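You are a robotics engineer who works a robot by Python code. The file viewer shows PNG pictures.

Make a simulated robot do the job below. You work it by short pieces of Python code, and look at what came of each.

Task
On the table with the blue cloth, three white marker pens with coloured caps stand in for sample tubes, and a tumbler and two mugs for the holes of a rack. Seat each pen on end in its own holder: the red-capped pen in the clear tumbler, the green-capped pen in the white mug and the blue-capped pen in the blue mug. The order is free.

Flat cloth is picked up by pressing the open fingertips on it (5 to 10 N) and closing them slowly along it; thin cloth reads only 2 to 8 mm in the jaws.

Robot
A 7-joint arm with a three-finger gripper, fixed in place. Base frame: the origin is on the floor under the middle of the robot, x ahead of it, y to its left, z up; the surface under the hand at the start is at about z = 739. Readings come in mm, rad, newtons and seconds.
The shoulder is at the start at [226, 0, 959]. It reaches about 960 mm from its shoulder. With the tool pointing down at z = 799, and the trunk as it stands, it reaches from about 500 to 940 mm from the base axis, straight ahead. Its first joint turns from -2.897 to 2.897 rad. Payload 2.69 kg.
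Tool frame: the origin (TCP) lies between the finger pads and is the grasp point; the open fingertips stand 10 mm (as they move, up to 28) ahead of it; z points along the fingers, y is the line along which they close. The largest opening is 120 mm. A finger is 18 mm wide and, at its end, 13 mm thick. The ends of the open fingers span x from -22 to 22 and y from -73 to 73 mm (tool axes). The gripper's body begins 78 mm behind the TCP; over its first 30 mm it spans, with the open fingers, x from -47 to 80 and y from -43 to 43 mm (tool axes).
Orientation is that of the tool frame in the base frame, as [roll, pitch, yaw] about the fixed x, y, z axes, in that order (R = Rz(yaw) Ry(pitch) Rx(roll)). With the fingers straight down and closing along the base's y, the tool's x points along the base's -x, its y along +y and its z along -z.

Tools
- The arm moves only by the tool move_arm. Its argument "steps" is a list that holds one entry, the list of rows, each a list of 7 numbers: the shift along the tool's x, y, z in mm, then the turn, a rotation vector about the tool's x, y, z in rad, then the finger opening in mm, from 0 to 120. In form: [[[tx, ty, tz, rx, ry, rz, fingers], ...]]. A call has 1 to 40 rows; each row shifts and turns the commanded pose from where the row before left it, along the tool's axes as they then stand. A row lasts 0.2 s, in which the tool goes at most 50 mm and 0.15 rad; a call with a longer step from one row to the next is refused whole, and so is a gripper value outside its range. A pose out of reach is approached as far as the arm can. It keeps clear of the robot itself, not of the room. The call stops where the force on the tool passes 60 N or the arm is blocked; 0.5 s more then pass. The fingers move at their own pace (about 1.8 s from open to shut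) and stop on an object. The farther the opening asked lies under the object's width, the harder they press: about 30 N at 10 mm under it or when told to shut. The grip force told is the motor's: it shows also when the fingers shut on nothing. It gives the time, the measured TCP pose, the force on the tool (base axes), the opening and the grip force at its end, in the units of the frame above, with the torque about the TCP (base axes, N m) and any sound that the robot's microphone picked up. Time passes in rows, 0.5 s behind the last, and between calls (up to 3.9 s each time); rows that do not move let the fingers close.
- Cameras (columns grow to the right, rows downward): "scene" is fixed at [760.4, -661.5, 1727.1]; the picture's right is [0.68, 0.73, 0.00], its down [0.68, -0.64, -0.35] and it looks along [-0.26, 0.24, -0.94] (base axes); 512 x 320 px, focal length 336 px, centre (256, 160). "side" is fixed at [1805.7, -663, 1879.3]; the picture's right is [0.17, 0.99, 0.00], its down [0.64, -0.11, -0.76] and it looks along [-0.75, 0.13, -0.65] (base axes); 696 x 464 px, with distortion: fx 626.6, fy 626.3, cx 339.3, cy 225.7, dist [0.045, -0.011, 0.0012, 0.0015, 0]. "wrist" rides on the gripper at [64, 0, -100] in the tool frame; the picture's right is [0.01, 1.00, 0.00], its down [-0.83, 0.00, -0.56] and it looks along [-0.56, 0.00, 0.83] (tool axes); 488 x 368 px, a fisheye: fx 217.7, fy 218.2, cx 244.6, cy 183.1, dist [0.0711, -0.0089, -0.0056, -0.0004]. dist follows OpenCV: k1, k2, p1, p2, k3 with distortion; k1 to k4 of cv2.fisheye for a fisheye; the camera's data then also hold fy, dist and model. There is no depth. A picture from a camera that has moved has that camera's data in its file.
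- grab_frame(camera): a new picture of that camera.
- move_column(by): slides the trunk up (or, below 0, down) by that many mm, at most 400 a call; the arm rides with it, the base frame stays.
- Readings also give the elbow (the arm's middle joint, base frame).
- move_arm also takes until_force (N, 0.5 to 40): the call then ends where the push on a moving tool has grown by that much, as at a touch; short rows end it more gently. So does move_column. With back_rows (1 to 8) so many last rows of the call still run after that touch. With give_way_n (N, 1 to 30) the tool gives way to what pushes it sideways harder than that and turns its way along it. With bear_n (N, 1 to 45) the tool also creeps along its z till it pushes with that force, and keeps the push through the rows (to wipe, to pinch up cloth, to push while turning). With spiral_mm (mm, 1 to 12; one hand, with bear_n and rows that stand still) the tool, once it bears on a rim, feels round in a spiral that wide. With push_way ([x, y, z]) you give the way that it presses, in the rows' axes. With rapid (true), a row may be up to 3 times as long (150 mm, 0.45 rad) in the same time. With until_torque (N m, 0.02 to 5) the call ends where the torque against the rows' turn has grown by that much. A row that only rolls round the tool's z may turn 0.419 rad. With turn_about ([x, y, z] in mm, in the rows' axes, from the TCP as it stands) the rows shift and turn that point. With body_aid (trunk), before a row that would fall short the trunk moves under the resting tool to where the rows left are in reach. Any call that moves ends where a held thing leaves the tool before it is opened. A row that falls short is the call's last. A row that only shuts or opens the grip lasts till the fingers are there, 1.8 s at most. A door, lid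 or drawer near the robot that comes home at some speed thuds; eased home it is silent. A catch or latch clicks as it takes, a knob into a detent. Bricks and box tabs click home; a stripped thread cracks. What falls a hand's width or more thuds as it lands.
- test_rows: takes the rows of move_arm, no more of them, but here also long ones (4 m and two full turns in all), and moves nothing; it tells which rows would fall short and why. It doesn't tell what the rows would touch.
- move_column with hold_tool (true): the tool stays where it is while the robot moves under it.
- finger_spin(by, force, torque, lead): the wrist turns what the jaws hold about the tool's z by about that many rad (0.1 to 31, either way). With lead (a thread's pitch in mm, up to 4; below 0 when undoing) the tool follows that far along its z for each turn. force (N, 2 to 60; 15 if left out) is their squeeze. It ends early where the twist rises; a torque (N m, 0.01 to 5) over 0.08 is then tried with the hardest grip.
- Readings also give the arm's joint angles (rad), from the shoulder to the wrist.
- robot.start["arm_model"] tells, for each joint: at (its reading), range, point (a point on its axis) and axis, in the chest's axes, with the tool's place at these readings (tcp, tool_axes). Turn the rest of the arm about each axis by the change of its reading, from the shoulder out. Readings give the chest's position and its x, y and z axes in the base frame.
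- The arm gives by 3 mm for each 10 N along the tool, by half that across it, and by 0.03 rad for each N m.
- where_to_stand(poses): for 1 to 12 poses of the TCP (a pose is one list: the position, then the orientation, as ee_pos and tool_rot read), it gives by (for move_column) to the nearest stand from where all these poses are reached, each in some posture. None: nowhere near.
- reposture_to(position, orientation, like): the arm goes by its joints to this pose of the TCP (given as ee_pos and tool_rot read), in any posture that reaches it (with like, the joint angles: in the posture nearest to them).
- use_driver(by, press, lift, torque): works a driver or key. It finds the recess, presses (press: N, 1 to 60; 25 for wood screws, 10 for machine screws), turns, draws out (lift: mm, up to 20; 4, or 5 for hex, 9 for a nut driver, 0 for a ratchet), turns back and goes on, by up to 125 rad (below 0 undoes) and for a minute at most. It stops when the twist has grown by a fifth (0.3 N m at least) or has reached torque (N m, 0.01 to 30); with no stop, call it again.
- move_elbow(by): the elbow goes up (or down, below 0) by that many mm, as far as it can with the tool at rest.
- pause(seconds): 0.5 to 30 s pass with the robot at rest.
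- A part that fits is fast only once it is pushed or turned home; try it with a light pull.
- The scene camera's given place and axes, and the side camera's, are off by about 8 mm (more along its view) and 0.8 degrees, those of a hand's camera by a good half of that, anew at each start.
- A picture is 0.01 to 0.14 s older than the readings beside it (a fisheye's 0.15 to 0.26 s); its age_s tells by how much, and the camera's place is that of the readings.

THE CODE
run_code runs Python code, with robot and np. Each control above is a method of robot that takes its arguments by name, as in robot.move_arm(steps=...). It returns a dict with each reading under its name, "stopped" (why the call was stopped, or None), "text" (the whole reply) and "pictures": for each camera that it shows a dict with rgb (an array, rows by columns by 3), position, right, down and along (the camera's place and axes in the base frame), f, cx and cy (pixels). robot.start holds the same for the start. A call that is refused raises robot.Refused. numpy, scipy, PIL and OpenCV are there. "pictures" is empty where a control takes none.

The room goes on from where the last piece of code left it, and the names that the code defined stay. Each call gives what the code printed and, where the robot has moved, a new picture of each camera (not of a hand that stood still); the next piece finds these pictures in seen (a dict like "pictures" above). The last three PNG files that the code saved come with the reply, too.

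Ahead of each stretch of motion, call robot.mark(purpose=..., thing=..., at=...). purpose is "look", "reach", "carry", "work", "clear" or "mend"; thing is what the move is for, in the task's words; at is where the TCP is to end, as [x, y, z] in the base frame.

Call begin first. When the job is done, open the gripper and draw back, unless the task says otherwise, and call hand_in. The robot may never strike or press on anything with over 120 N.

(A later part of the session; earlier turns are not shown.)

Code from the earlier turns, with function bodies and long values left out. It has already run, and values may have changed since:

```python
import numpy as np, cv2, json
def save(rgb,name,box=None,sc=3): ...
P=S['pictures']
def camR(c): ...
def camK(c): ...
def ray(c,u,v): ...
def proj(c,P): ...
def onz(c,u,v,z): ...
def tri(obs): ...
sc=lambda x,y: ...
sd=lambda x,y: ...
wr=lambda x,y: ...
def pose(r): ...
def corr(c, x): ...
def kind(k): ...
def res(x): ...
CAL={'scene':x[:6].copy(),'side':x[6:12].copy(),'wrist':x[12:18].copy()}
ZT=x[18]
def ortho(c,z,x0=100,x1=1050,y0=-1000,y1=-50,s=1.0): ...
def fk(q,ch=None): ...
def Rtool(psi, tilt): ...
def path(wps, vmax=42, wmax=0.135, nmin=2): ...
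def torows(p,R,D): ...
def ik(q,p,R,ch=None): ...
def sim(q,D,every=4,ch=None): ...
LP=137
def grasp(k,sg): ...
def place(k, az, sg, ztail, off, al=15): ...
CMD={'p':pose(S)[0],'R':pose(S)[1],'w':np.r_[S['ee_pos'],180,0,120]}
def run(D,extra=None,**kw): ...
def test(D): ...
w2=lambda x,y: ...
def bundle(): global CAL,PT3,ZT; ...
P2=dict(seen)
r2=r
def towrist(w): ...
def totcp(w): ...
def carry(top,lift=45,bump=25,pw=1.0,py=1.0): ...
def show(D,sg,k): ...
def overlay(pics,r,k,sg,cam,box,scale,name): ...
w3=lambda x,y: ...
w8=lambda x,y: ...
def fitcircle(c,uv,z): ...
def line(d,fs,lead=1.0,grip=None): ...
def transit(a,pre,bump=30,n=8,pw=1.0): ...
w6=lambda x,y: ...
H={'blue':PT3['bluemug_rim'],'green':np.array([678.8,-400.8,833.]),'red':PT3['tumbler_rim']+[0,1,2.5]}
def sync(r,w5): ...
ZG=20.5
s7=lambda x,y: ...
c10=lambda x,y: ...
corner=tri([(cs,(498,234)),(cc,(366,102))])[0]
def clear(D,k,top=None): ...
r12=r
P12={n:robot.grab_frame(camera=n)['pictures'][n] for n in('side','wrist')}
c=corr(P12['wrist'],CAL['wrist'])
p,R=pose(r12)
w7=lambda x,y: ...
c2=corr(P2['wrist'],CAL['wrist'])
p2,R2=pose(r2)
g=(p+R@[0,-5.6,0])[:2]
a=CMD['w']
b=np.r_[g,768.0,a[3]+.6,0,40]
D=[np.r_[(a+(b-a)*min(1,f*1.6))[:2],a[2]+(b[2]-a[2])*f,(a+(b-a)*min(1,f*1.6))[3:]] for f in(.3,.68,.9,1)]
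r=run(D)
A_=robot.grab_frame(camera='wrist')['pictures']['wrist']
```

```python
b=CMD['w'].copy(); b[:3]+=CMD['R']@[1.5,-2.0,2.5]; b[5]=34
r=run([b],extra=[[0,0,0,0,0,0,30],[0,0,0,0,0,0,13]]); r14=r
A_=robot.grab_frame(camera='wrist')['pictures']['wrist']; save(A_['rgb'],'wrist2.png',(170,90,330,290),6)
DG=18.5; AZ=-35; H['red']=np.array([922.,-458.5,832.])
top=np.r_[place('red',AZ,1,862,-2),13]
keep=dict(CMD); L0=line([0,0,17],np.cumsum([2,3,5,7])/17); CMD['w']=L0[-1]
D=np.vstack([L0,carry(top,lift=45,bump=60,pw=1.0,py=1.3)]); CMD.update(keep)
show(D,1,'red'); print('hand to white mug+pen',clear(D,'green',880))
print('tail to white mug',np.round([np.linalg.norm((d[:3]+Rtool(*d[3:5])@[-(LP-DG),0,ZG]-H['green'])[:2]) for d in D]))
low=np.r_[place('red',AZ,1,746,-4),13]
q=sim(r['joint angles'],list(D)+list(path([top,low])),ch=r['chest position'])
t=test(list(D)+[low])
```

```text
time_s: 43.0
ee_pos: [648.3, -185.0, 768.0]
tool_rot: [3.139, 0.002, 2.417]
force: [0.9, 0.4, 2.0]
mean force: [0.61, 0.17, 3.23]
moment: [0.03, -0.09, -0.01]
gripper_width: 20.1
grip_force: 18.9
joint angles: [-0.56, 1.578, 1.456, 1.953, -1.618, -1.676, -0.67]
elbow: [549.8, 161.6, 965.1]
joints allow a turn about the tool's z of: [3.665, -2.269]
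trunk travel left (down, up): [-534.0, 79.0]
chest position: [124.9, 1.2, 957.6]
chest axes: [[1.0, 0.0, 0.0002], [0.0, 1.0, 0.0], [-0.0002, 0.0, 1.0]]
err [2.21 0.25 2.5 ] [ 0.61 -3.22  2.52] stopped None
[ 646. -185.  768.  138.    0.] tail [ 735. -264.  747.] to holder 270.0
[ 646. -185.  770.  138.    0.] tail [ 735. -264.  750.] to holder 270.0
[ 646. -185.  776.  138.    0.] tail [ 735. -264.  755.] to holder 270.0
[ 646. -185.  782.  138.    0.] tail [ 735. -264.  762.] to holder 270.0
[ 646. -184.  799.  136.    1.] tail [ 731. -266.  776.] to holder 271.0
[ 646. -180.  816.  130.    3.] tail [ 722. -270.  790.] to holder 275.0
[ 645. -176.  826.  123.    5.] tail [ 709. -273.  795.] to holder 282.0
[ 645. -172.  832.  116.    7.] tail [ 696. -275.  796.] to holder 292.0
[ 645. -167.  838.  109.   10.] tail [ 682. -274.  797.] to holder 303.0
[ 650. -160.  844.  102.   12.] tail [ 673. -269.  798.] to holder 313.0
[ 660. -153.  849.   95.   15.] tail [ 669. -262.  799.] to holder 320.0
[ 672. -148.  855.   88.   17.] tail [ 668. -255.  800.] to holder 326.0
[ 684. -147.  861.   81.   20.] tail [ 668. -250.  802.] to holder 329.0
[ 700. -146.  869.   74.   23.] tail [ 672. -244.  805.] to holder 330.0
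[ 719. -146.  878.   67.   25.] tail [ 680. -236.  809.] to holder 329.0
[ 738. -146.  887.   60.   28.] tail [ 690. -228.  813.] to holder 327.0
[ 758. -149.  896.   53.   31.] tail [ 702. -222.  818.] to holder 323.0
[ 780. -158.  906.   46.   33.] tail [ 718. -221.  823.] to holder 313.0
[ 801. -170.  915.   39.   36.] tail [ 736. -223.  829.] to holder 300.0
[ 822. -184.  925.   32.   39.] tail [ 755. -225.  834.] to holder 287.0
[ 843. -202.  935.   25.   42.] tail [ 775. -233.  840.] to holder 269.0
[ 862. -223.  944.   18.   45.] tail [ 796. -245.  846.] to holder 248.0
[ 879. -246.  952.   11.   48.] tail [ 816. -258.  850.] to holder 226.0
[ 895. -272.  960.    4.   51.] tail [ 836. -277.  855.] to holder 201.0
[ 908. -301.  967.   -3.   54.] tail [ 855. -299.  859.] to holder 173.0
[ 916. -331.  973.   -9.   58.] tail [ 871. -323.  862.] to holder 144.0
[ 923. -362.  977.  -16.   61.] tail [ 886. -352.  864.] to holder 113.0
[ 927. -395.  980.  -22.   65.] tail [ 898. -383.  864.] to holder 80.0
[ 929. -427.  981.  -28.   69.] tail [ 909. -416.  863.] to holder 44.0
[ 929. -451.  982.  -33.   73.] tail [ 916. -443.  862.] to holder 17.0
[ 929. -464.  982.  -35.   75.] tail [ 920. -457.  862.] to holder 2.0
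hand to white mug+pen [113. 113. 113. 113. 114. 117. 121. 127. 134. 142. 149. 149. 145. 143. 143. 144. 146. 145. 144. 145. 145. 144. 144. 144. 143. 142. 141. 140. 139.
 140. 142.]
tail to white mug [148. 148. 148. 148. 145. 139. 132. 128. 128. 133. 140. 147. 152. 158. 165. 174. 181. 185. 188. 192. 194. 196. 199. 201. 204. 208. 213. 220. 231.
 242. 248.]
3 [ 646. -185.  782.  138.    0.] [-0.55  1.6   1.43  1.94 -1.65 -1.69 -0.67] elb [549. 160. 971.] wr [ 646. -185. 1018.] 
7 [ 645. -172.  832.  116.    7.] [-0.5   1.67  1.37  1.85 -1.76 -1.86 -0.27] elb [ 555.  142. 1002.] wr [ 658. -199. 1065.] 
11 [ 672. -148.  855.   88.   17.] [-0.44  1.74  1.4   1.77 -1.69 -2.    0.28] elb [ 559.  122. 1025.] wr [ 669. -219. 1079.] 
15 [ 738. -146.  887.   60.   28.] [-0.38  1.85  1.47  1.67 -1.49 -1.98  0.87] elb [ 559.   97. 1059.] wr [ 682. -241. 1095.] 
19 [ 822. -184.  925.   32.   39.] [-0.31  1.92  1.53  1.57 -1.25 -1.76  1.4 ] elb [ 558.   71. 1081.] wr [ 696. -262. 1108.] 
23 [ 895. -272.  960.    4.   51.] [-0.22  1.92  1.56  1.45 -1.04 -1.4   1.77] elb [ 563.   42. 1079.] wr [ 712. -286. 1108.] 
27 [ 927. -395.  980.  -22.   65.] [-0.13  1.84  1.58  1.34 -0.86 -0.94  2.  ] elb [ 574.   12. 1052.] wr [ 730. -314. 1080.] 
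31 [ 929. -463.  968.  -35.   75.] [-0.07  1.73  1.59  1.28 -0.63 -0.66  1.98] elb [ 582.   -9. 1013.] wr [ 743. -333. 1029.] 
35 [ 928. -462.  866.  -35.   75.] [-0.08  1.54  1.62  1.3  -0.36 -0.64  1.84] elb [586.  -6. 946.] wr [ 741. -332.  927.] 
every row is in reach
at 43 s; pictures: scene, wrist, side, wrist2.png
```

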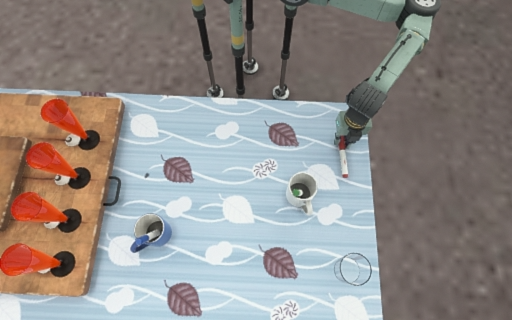

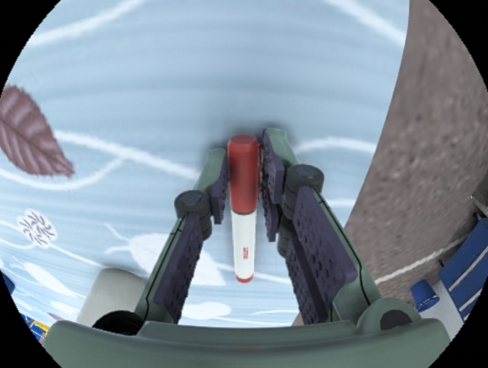

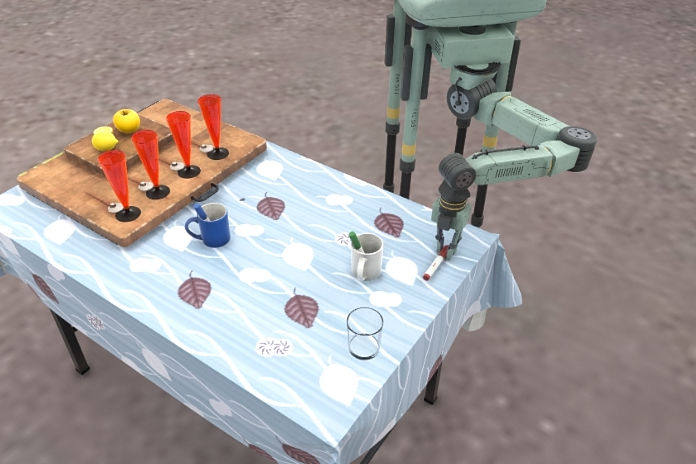

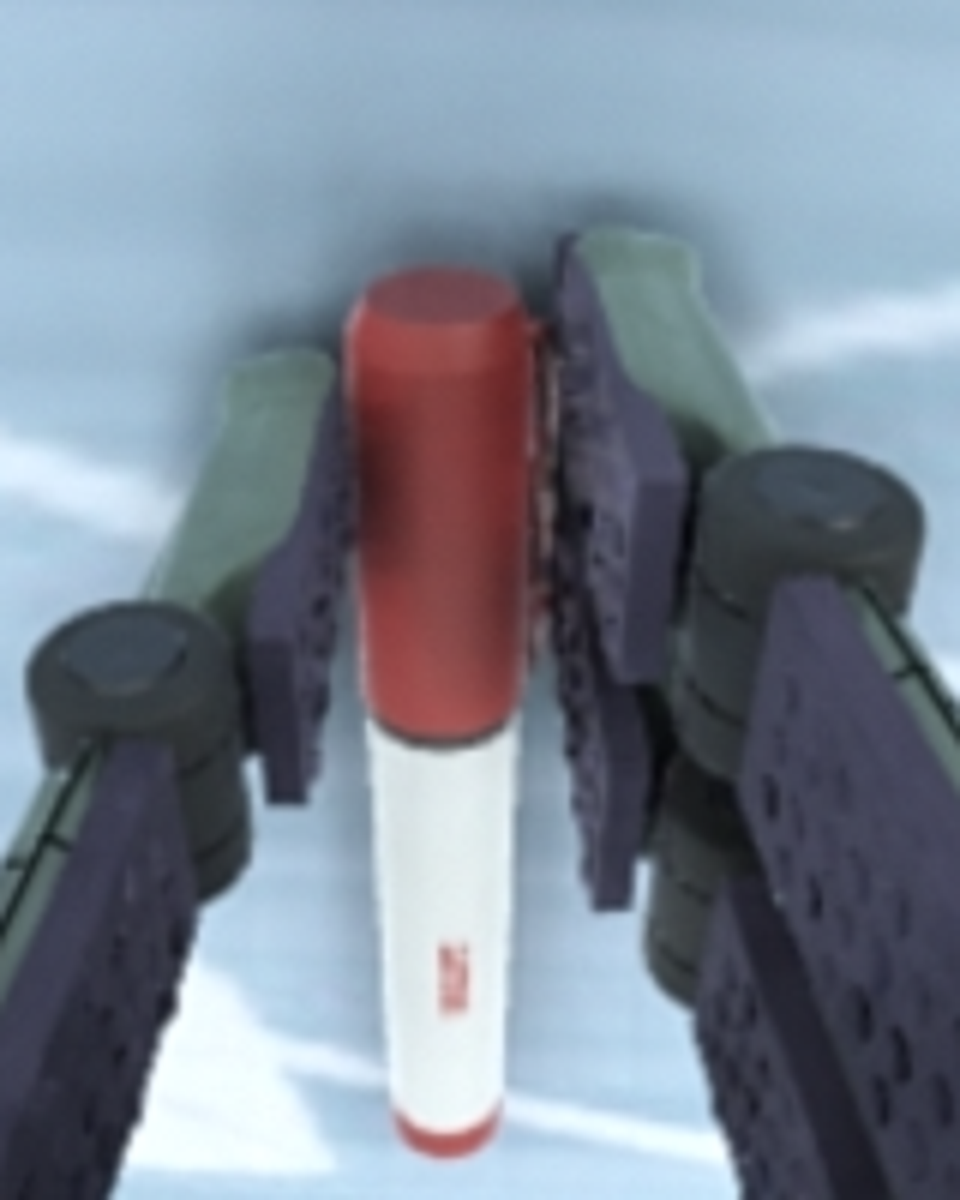

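```python
D2=D.copy(); n=len(D2); f=np.clip((np.arange(n)-5)/(n-6),0,1)
D2[:,:2]+=np.sin(np.pi*f**1.15)[:,None]**1.5*np.array([-22,-52])
nrm=np.array([.69,.72])
print('inside edge',np.round([-( (d[:3]+Rtool(*d[3:5])@[-50,0,ZG])[:2]-corner[:2])@nrm for d in D2]))
print('tail to white mug',np.round([np.linalg.norm((d[:3]+Rtool(*d[3:5])@[-(LP-DG),0,ZG]-H['green'])[:2]) for d in D2]), clear(D2,'green',880).min())
print(np.abs(np.linalg.norm(np.array(torows(CMD['p'],CMD['R'],D2))[:,:3],axis=1)).max())
t=test(list(D2)+[low])
if 'every row is in reach' in t['text']:
    robot.mark(purpose='carry',thing='red-capped pen',at=[float(v) for v in low[:3]])
    r=run(D2); r15=r
    P15={n:robot.grab_frame(camera=n)['pictures'][n] for n in('side','scene','wrist')}
    overlay(P15,r,'red',1,'wrist',(180,220,300,340),8,'wrist2.png')
    overlay(P15,r,'red',1,'side',(315,230,435,370),7,'side.png')
    overlay(P15,r,'red',1,'scene',(320,230,410,320),10,'scene.png')
```

```text
inside edge [ 93.  93.  93.  93.  94.  97. 101. 106. 111. 111. 108. 104. 102.  98.  90.  81.  72.  65.  58.  50.  45.  41.  38.  38.  41.  46.  55.  67.  82.
  93.  99.]
tail to white mug [148. 148. 148. 148. 145. 139. 131. 124. 120. 121. 124. 126. 126. 126. 127. 130. 132. 132. 132. 135. 140. 146. 154. 165. 176. 188. 200. 214. 228.
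 241. 248.] 99.0
29.427034587267087
every row is in reach
time_s: 49.6
ee_pos: [928.1, -465.3, 983.0]
tool_rot: [-3.118, -1.306, -0.633]
force: [0.4, 0.7, 0.4]
moment: [0.02, -0.02, -0.02]
gripper_width: 20.1
grip_force: 18.8
joint angles: [-0.068, 1.738, 1.559, 1.271, -0.674, -0.675, 2.03]
elbow: [582.2, -11.9, 1018.4]
joints allow a turn about the tool's z of: [1.571, -6.283]
trunk travel left (down, up): [-534.0, 79.0]
chest position: [125.4, -0.3, 957.5]
chest axes: [[1.0, 0.0, 0.0], [0.0, 1.0, 0.0], [0.0, 0.0, 1.0]]
err [-1.16 -1.71  1.23] [ 6.74 -1.14  0.64] stopped None
at 50 s; pictures: scene, wrist, side, wrist2.png, side.png, scene.png
```

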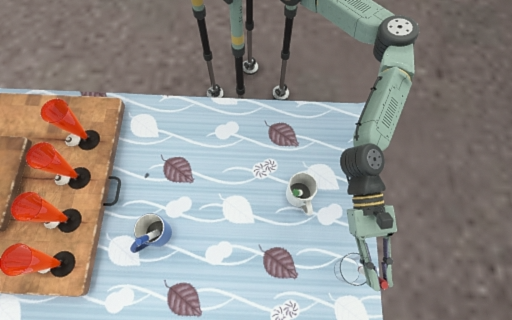

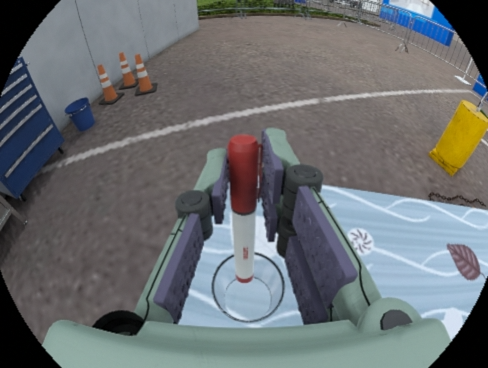

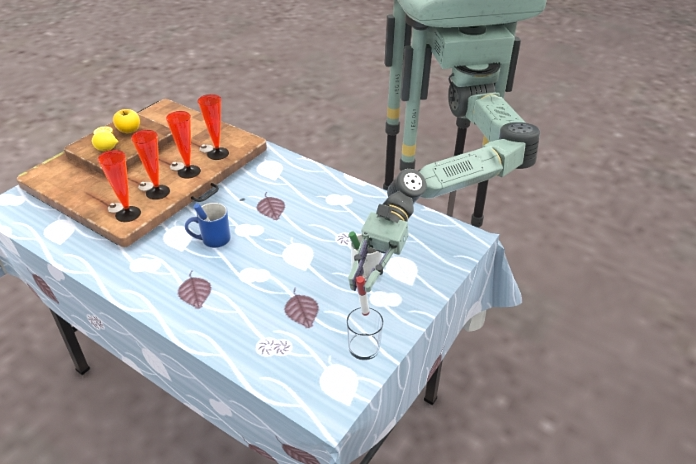

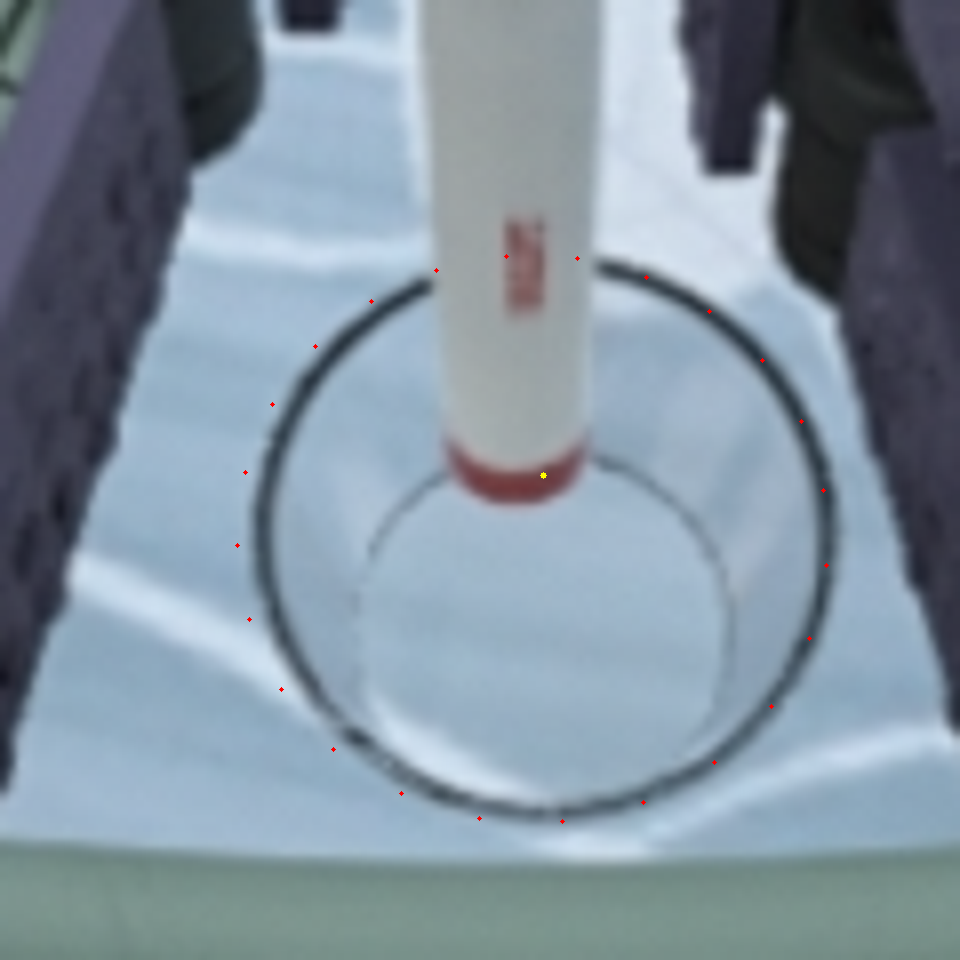

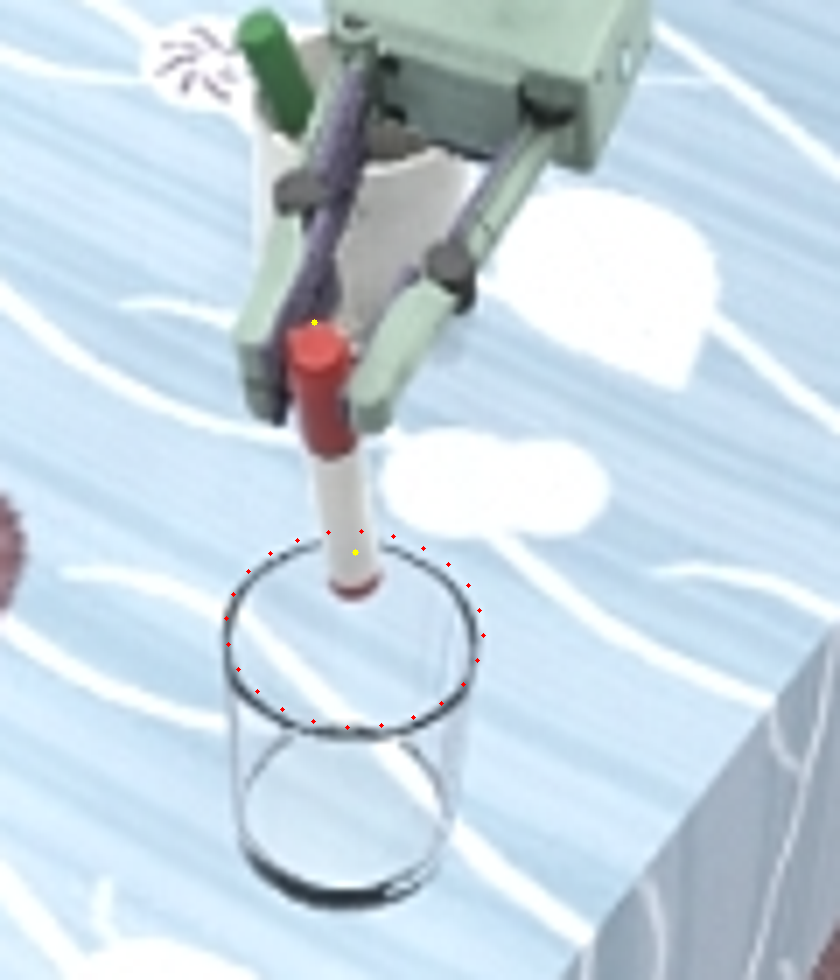

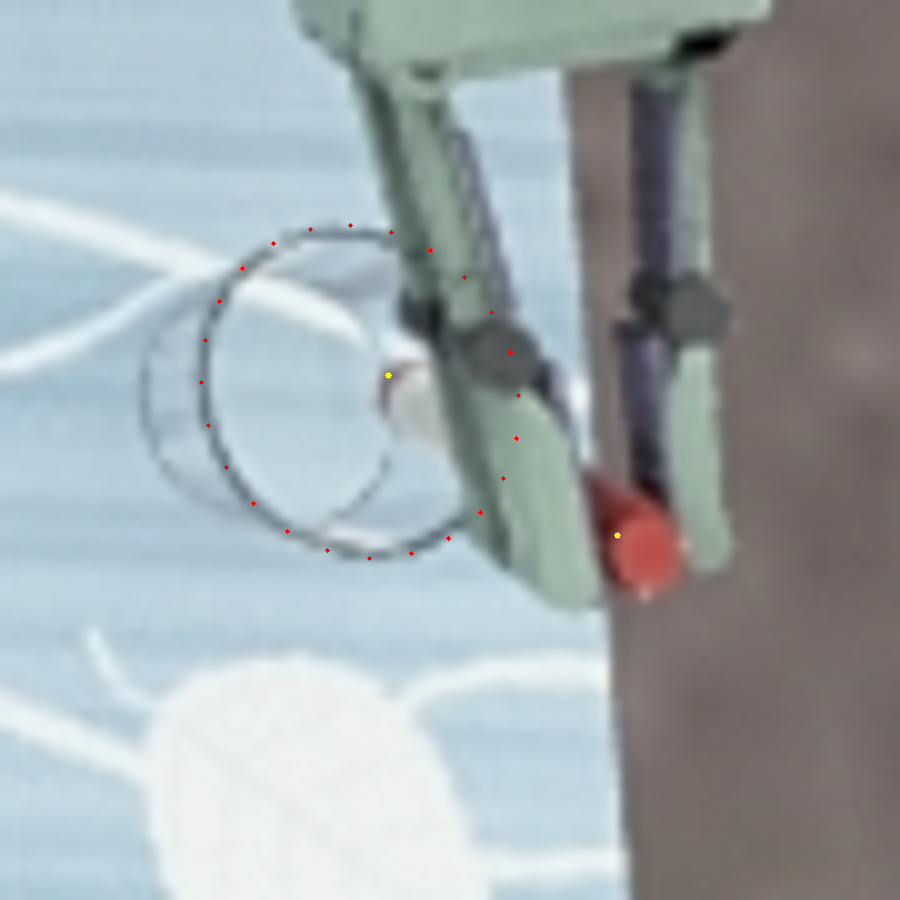

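```python
cs=corr(P15['side'],CAL['side']); cc=corr(P15['scene'],CAL['scene']); cw=corr(P15['wrist'],CAL['wrist']); p,R=pose(r15)
s7=lambda x,y:(315+x/7-.5,230+y/7-.5); c10=lambda x,y:(320+x/10-.5,230+y/10-.5)
cap,e=tri([(cs,s7(318,345)),(cc,c10(648,556))]); tail,e2=tri([(cs,s7(356,583)),(cc,c10(408,395))]); rimc,e3=tri([(cs,s7(352,636)),(cc,c10(360,393))])
print('fixed cams: cap',cap,e,'tail',tail,e2,cap-LP*R[:,0],'rim',rimc,e3)
rim=[w8(*u) for u in[(253,530),(838,530),(550,823),(430,274),(610,258),(760,350),(325,345),(345,745),(745,745)]]
for z in(828,831,834): print('wrist rim',z,fitcircle(cw,rim,z))
flo=[w8(*u) for u in[(357,630),(733,630),(440,479),(610,465),(380,540),(700,535)]]
print('floor',fitcircle(cw,flo,745),'tail by wrist',p+R@[-117.2,-2.3,21.5])
```

```text
fixed cams: cap [ 955.49 -478.57  993.79] [1.1, 1.1] tail [ 926.58 -458.21  857.88] [1.3, 1.3] [ 926.58 -457.36  861.57] rim [ 923.25 -458.97  829.32] [0.4, 0.4]
wrist rim 828 [ 922.14 -460.58   40.61]
wrist rim 831 [ 921.5  -460.11   40.1 ]
wrist rim 834 [ 920.86 -459.63   39.6 ]
floor [ 923.67 -461.81   33.78] tail by wrist [ 921.71 -457.13  864.27]
at 50 s; pictures: none, as the robot has not moved
```

```python
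r=run(line([-4.8,-0.3,-108],(.14,.4,.67,.88,1),lead=1.6))
if r['stopped'] is None and np.linalg.norm(r['force'])<2.5:
    dzz=float(np.clip(r['ee_pos'][2]-864.5,4,12))
    r=run(line([0,0,-dzz],(.2,.4,.6,.8,1)),until_force=2.5)
    if r['stopped']: CMD['p'][2]=CMD['w'][2]=r['ee_pos'][2]
P16={n:robot.grab_frame(camera=n)['pictures'][n] for n in('side','wrist')}; r16=r
save(P16['side']['rgb'],'side.png',(315,200,455,370),6)
save(P16['wrist']['rgb'],'wrist.png',(150,110,340,330),5)
```

```text
time_s: 51.0
ee_pos: [926.5, -464.2, 873.9]
tool_rot: [-3.125, -1.306, -0.626]
force: [-0.3, 0.3, -0.3]
moment: [0.0, -0.04, 0.0]
gripper_width: 20.1
grip_force: 18.6
joint angles: [-0.082, 1.543, 1.59, 1.314, -0.382, -0.66, 1.887]
elbow: [586.7, -3.2, 947.3]
joints allow a turn about the tool's z of: [2.269, -6.283]
trunk travel left (down, up): [-534.0, 79.0]
chest position: [125.5, -0.3, 957.4]
chest axes: [[1.0, 0.0, -0.0001], [0.0, 1.0, 0.0], [0.0001, 0.0, 1.0]]
err [ 2.04 -0.31  0.13] [ 5.26 -0.06  0.89] stopped None
time_s: 52.4
ee_pos: [925.7, -462.8, 871.3]
tool_rot: [-3.125, -1.306, -0.626]
force: [-0.3, -0.3, 0.5]
moment: [-0.02, -0.02, -0.04]
gripper_width: 20.1
grip_force: 17.9
joint angles: [-0.084, 1.538, 1.59, 1.318, -0.377, -0.661, 1.883]
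elbow: [585.1, -6.2, 942.8]
joints allow a turn about the tool's z of: [2.269, -6.283]
trunk travel left (down, up): [-534.0, 79.0]
chest position: [125.4, -0.3, 957.4]
chest axes: [[1.0, 0.0, 0.0001], [0.0, 1.0, 0.0], [-0.0001, 0.0, 1.0]]
stopped in row 4: the force on the tool changed by as much as was asked; the commanded pose now lies on the row's line, as far along as the tool got
err [1.24 1.09 6.93] [ 5.26 -0.06  0.89] stopped stopped in row 4: the force on the tool changed by as much as was asked; the commanded pose now lies on the row's line, as far along as the tool got
at 52 s; pictures: scene, wrist, side, side.png, wrist.png
```

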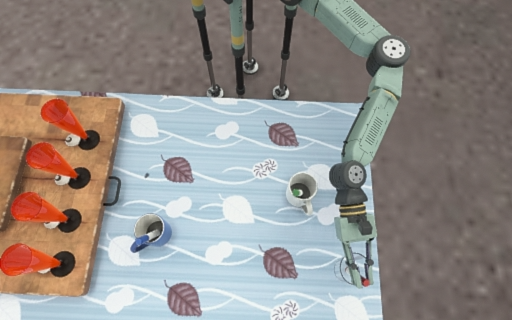

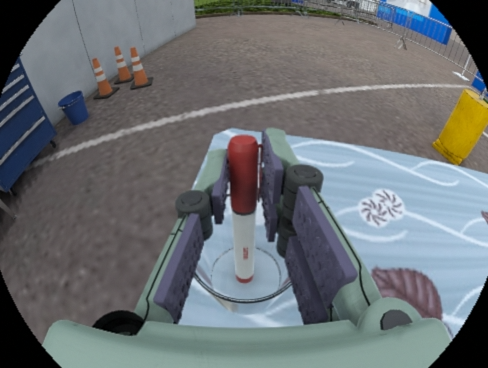

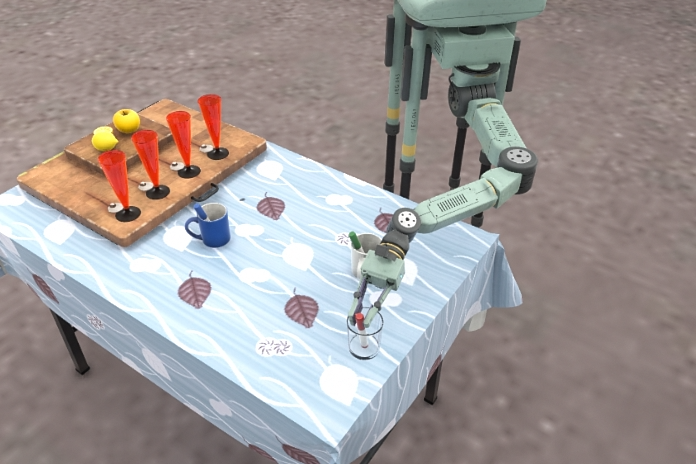

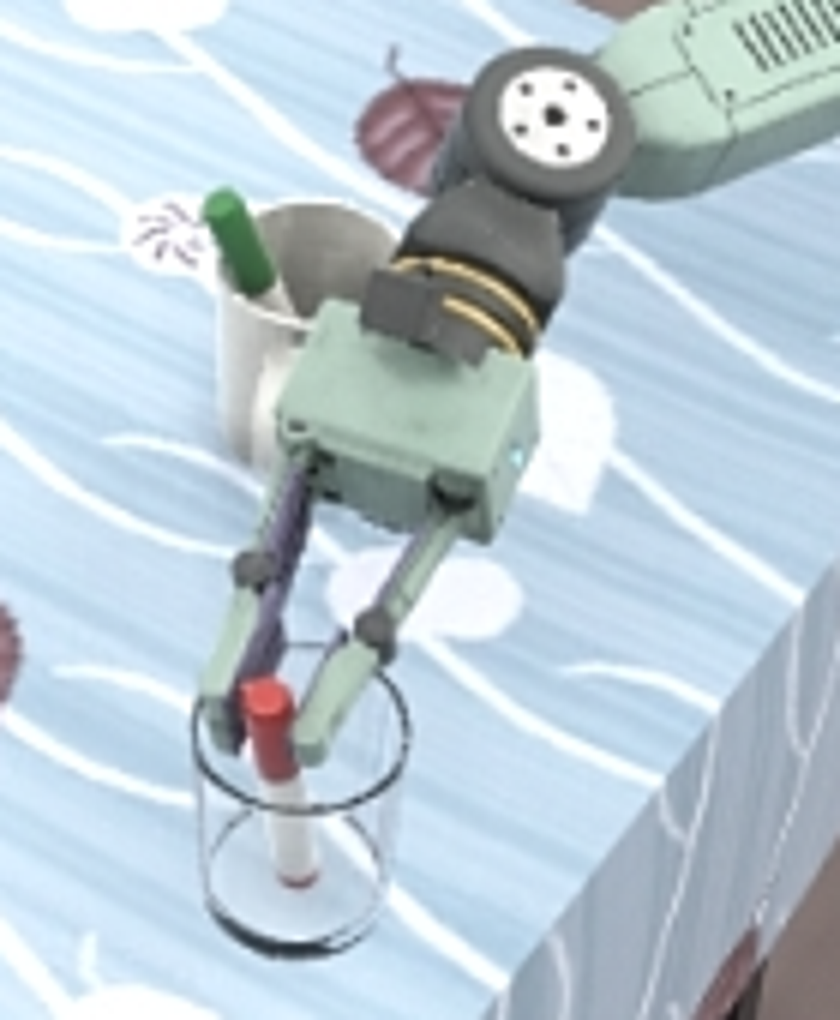

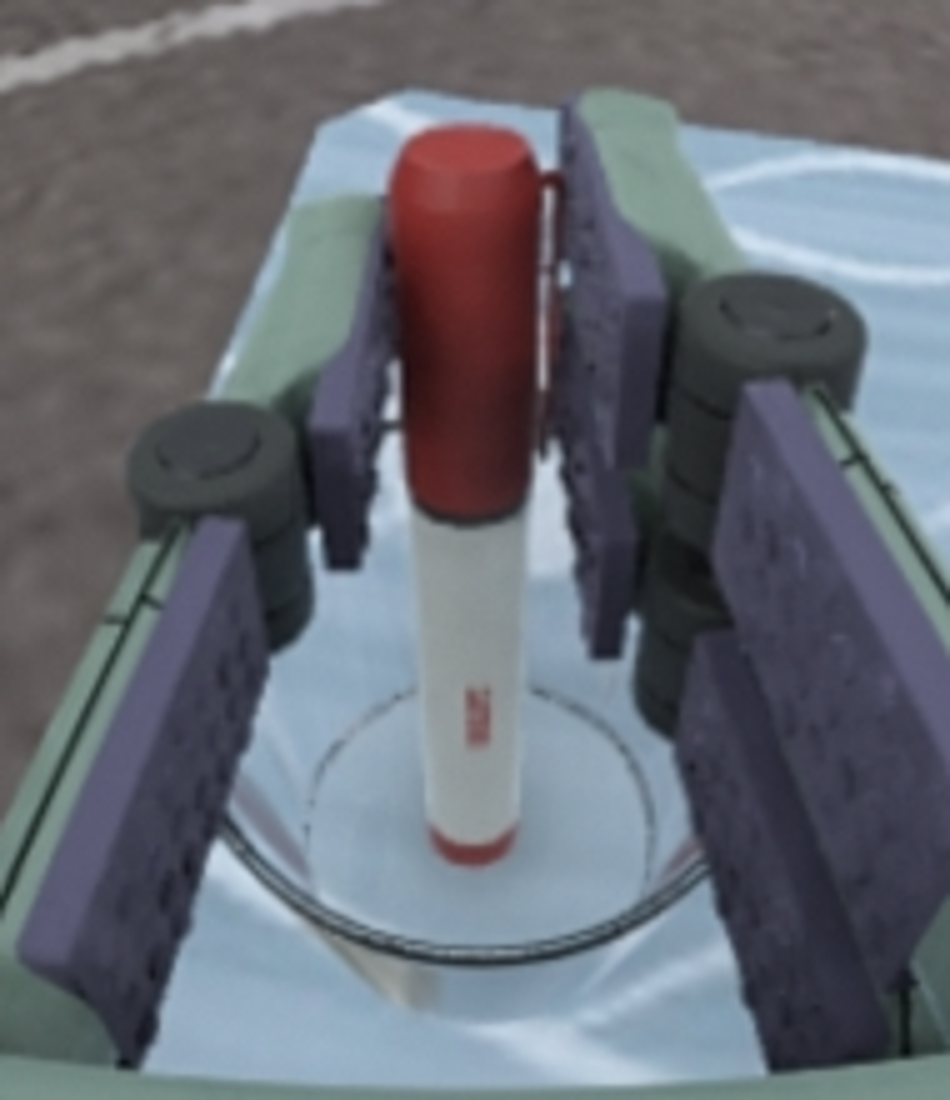

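```python
a=CMD['w'].copy(); a[5]=46
b=a.copy(); b[:3]+=Rtool(*a[3:5])@[28,0,-42]
e=b.copy(); e[:3]+=np.array([-45*.819,45*.574,100])
robot.mark(purpose='clear',thing='red-capped pen',at=[float(v) for v in e[:3]])
r=run([a]+list(path([a,b,e])))
PF={n:robot.grab_frame(camera=n)['pictures'][n] for n in('side','scene','wrist')}
save(PF['side']['rgb'],'side.png',(170,160,490,380),4)
save(PF['scene']['rgb'],'scene.png',(100,90,400,320),4)
save(PF['wrist']['rgb'],'wrist.png',(150,130,340,330),5)
```

```text
time_s: 54.7
ee_pos: [860.5, -417.4, 1010.8]
tool_rot: [-3.125, -1.305, -0.626]
force: [0.8, -0.5, 0.7]
moment: [0.01, 0.02, 0.02]
gripper_width: 45.9
grip_force: 0.0
joint angles: [-0.265, 1.77, 1.463, 1.632, -0.654, -0.852, 1.951]
elbow: [573.8, 59.3, 1031.7]
joints allow a turn about the tool's z of: [1.396, -6.283]
trunk travel left (down, up): [-534.0, 79.0]
chest position: [125.4, -0.3, 957.4]
chest axes: [[1.0, 0.0, -0.0001], [0.0, 1.0, 0.0], [0.0001, 0.0, 1.0]]
err [0.19 1.54 1.58] [5.84 0.75 0.88] stopped None
at 55 s; pictures: scene, wrist, side, side.png, scene.png, wrist.png
```

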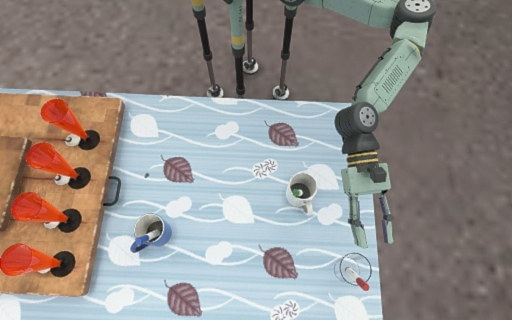

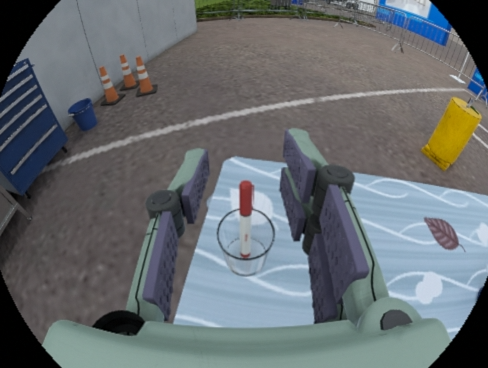

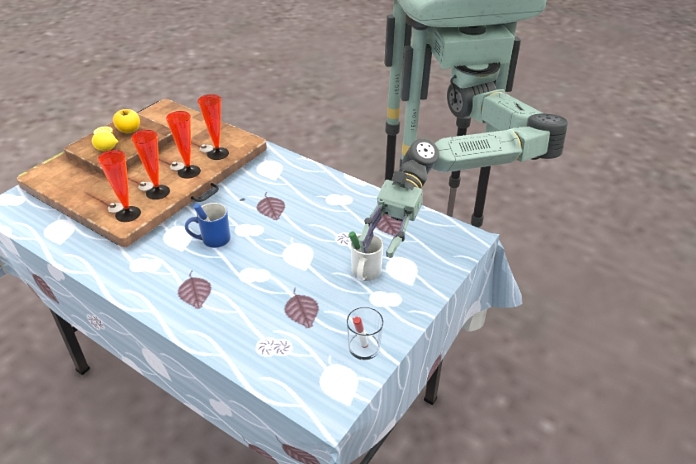

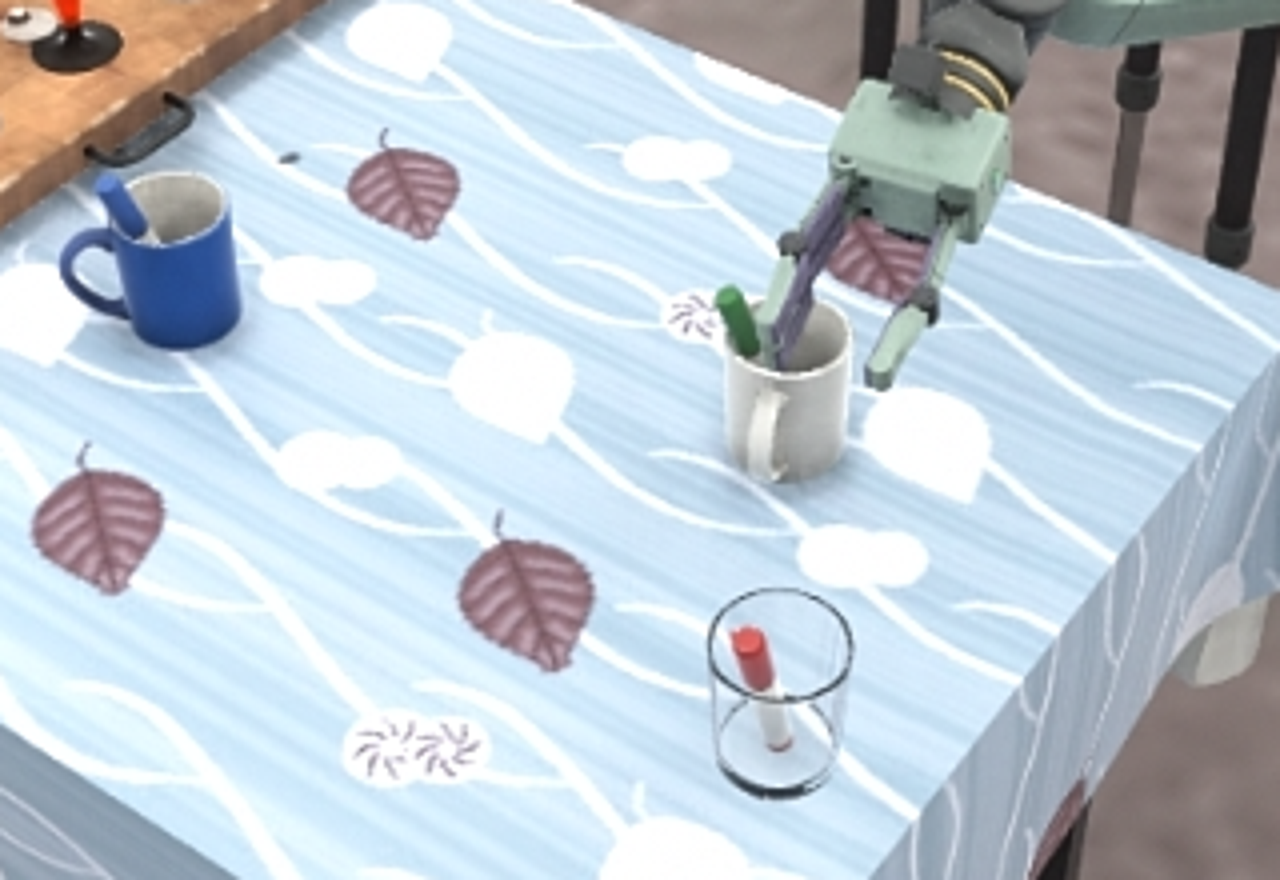

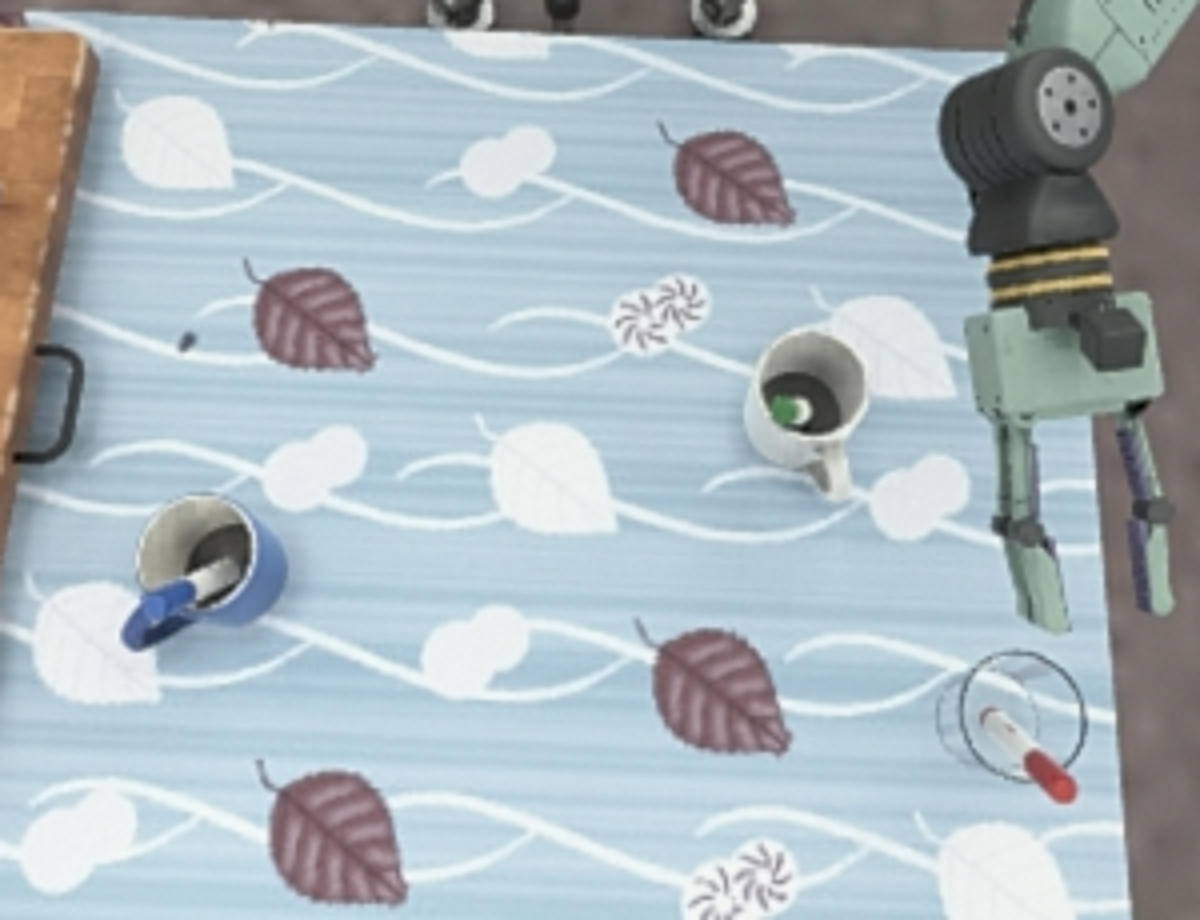

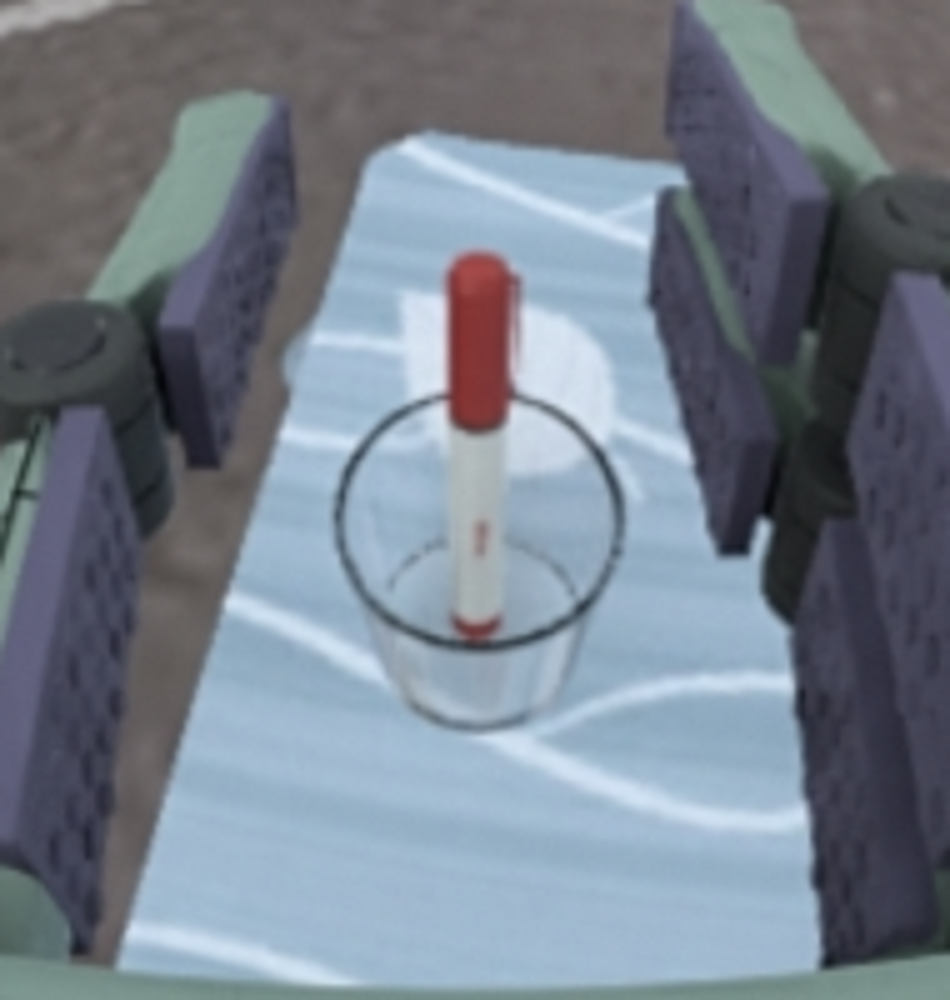

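Request:
hand_in()

```text
Handed in.
```

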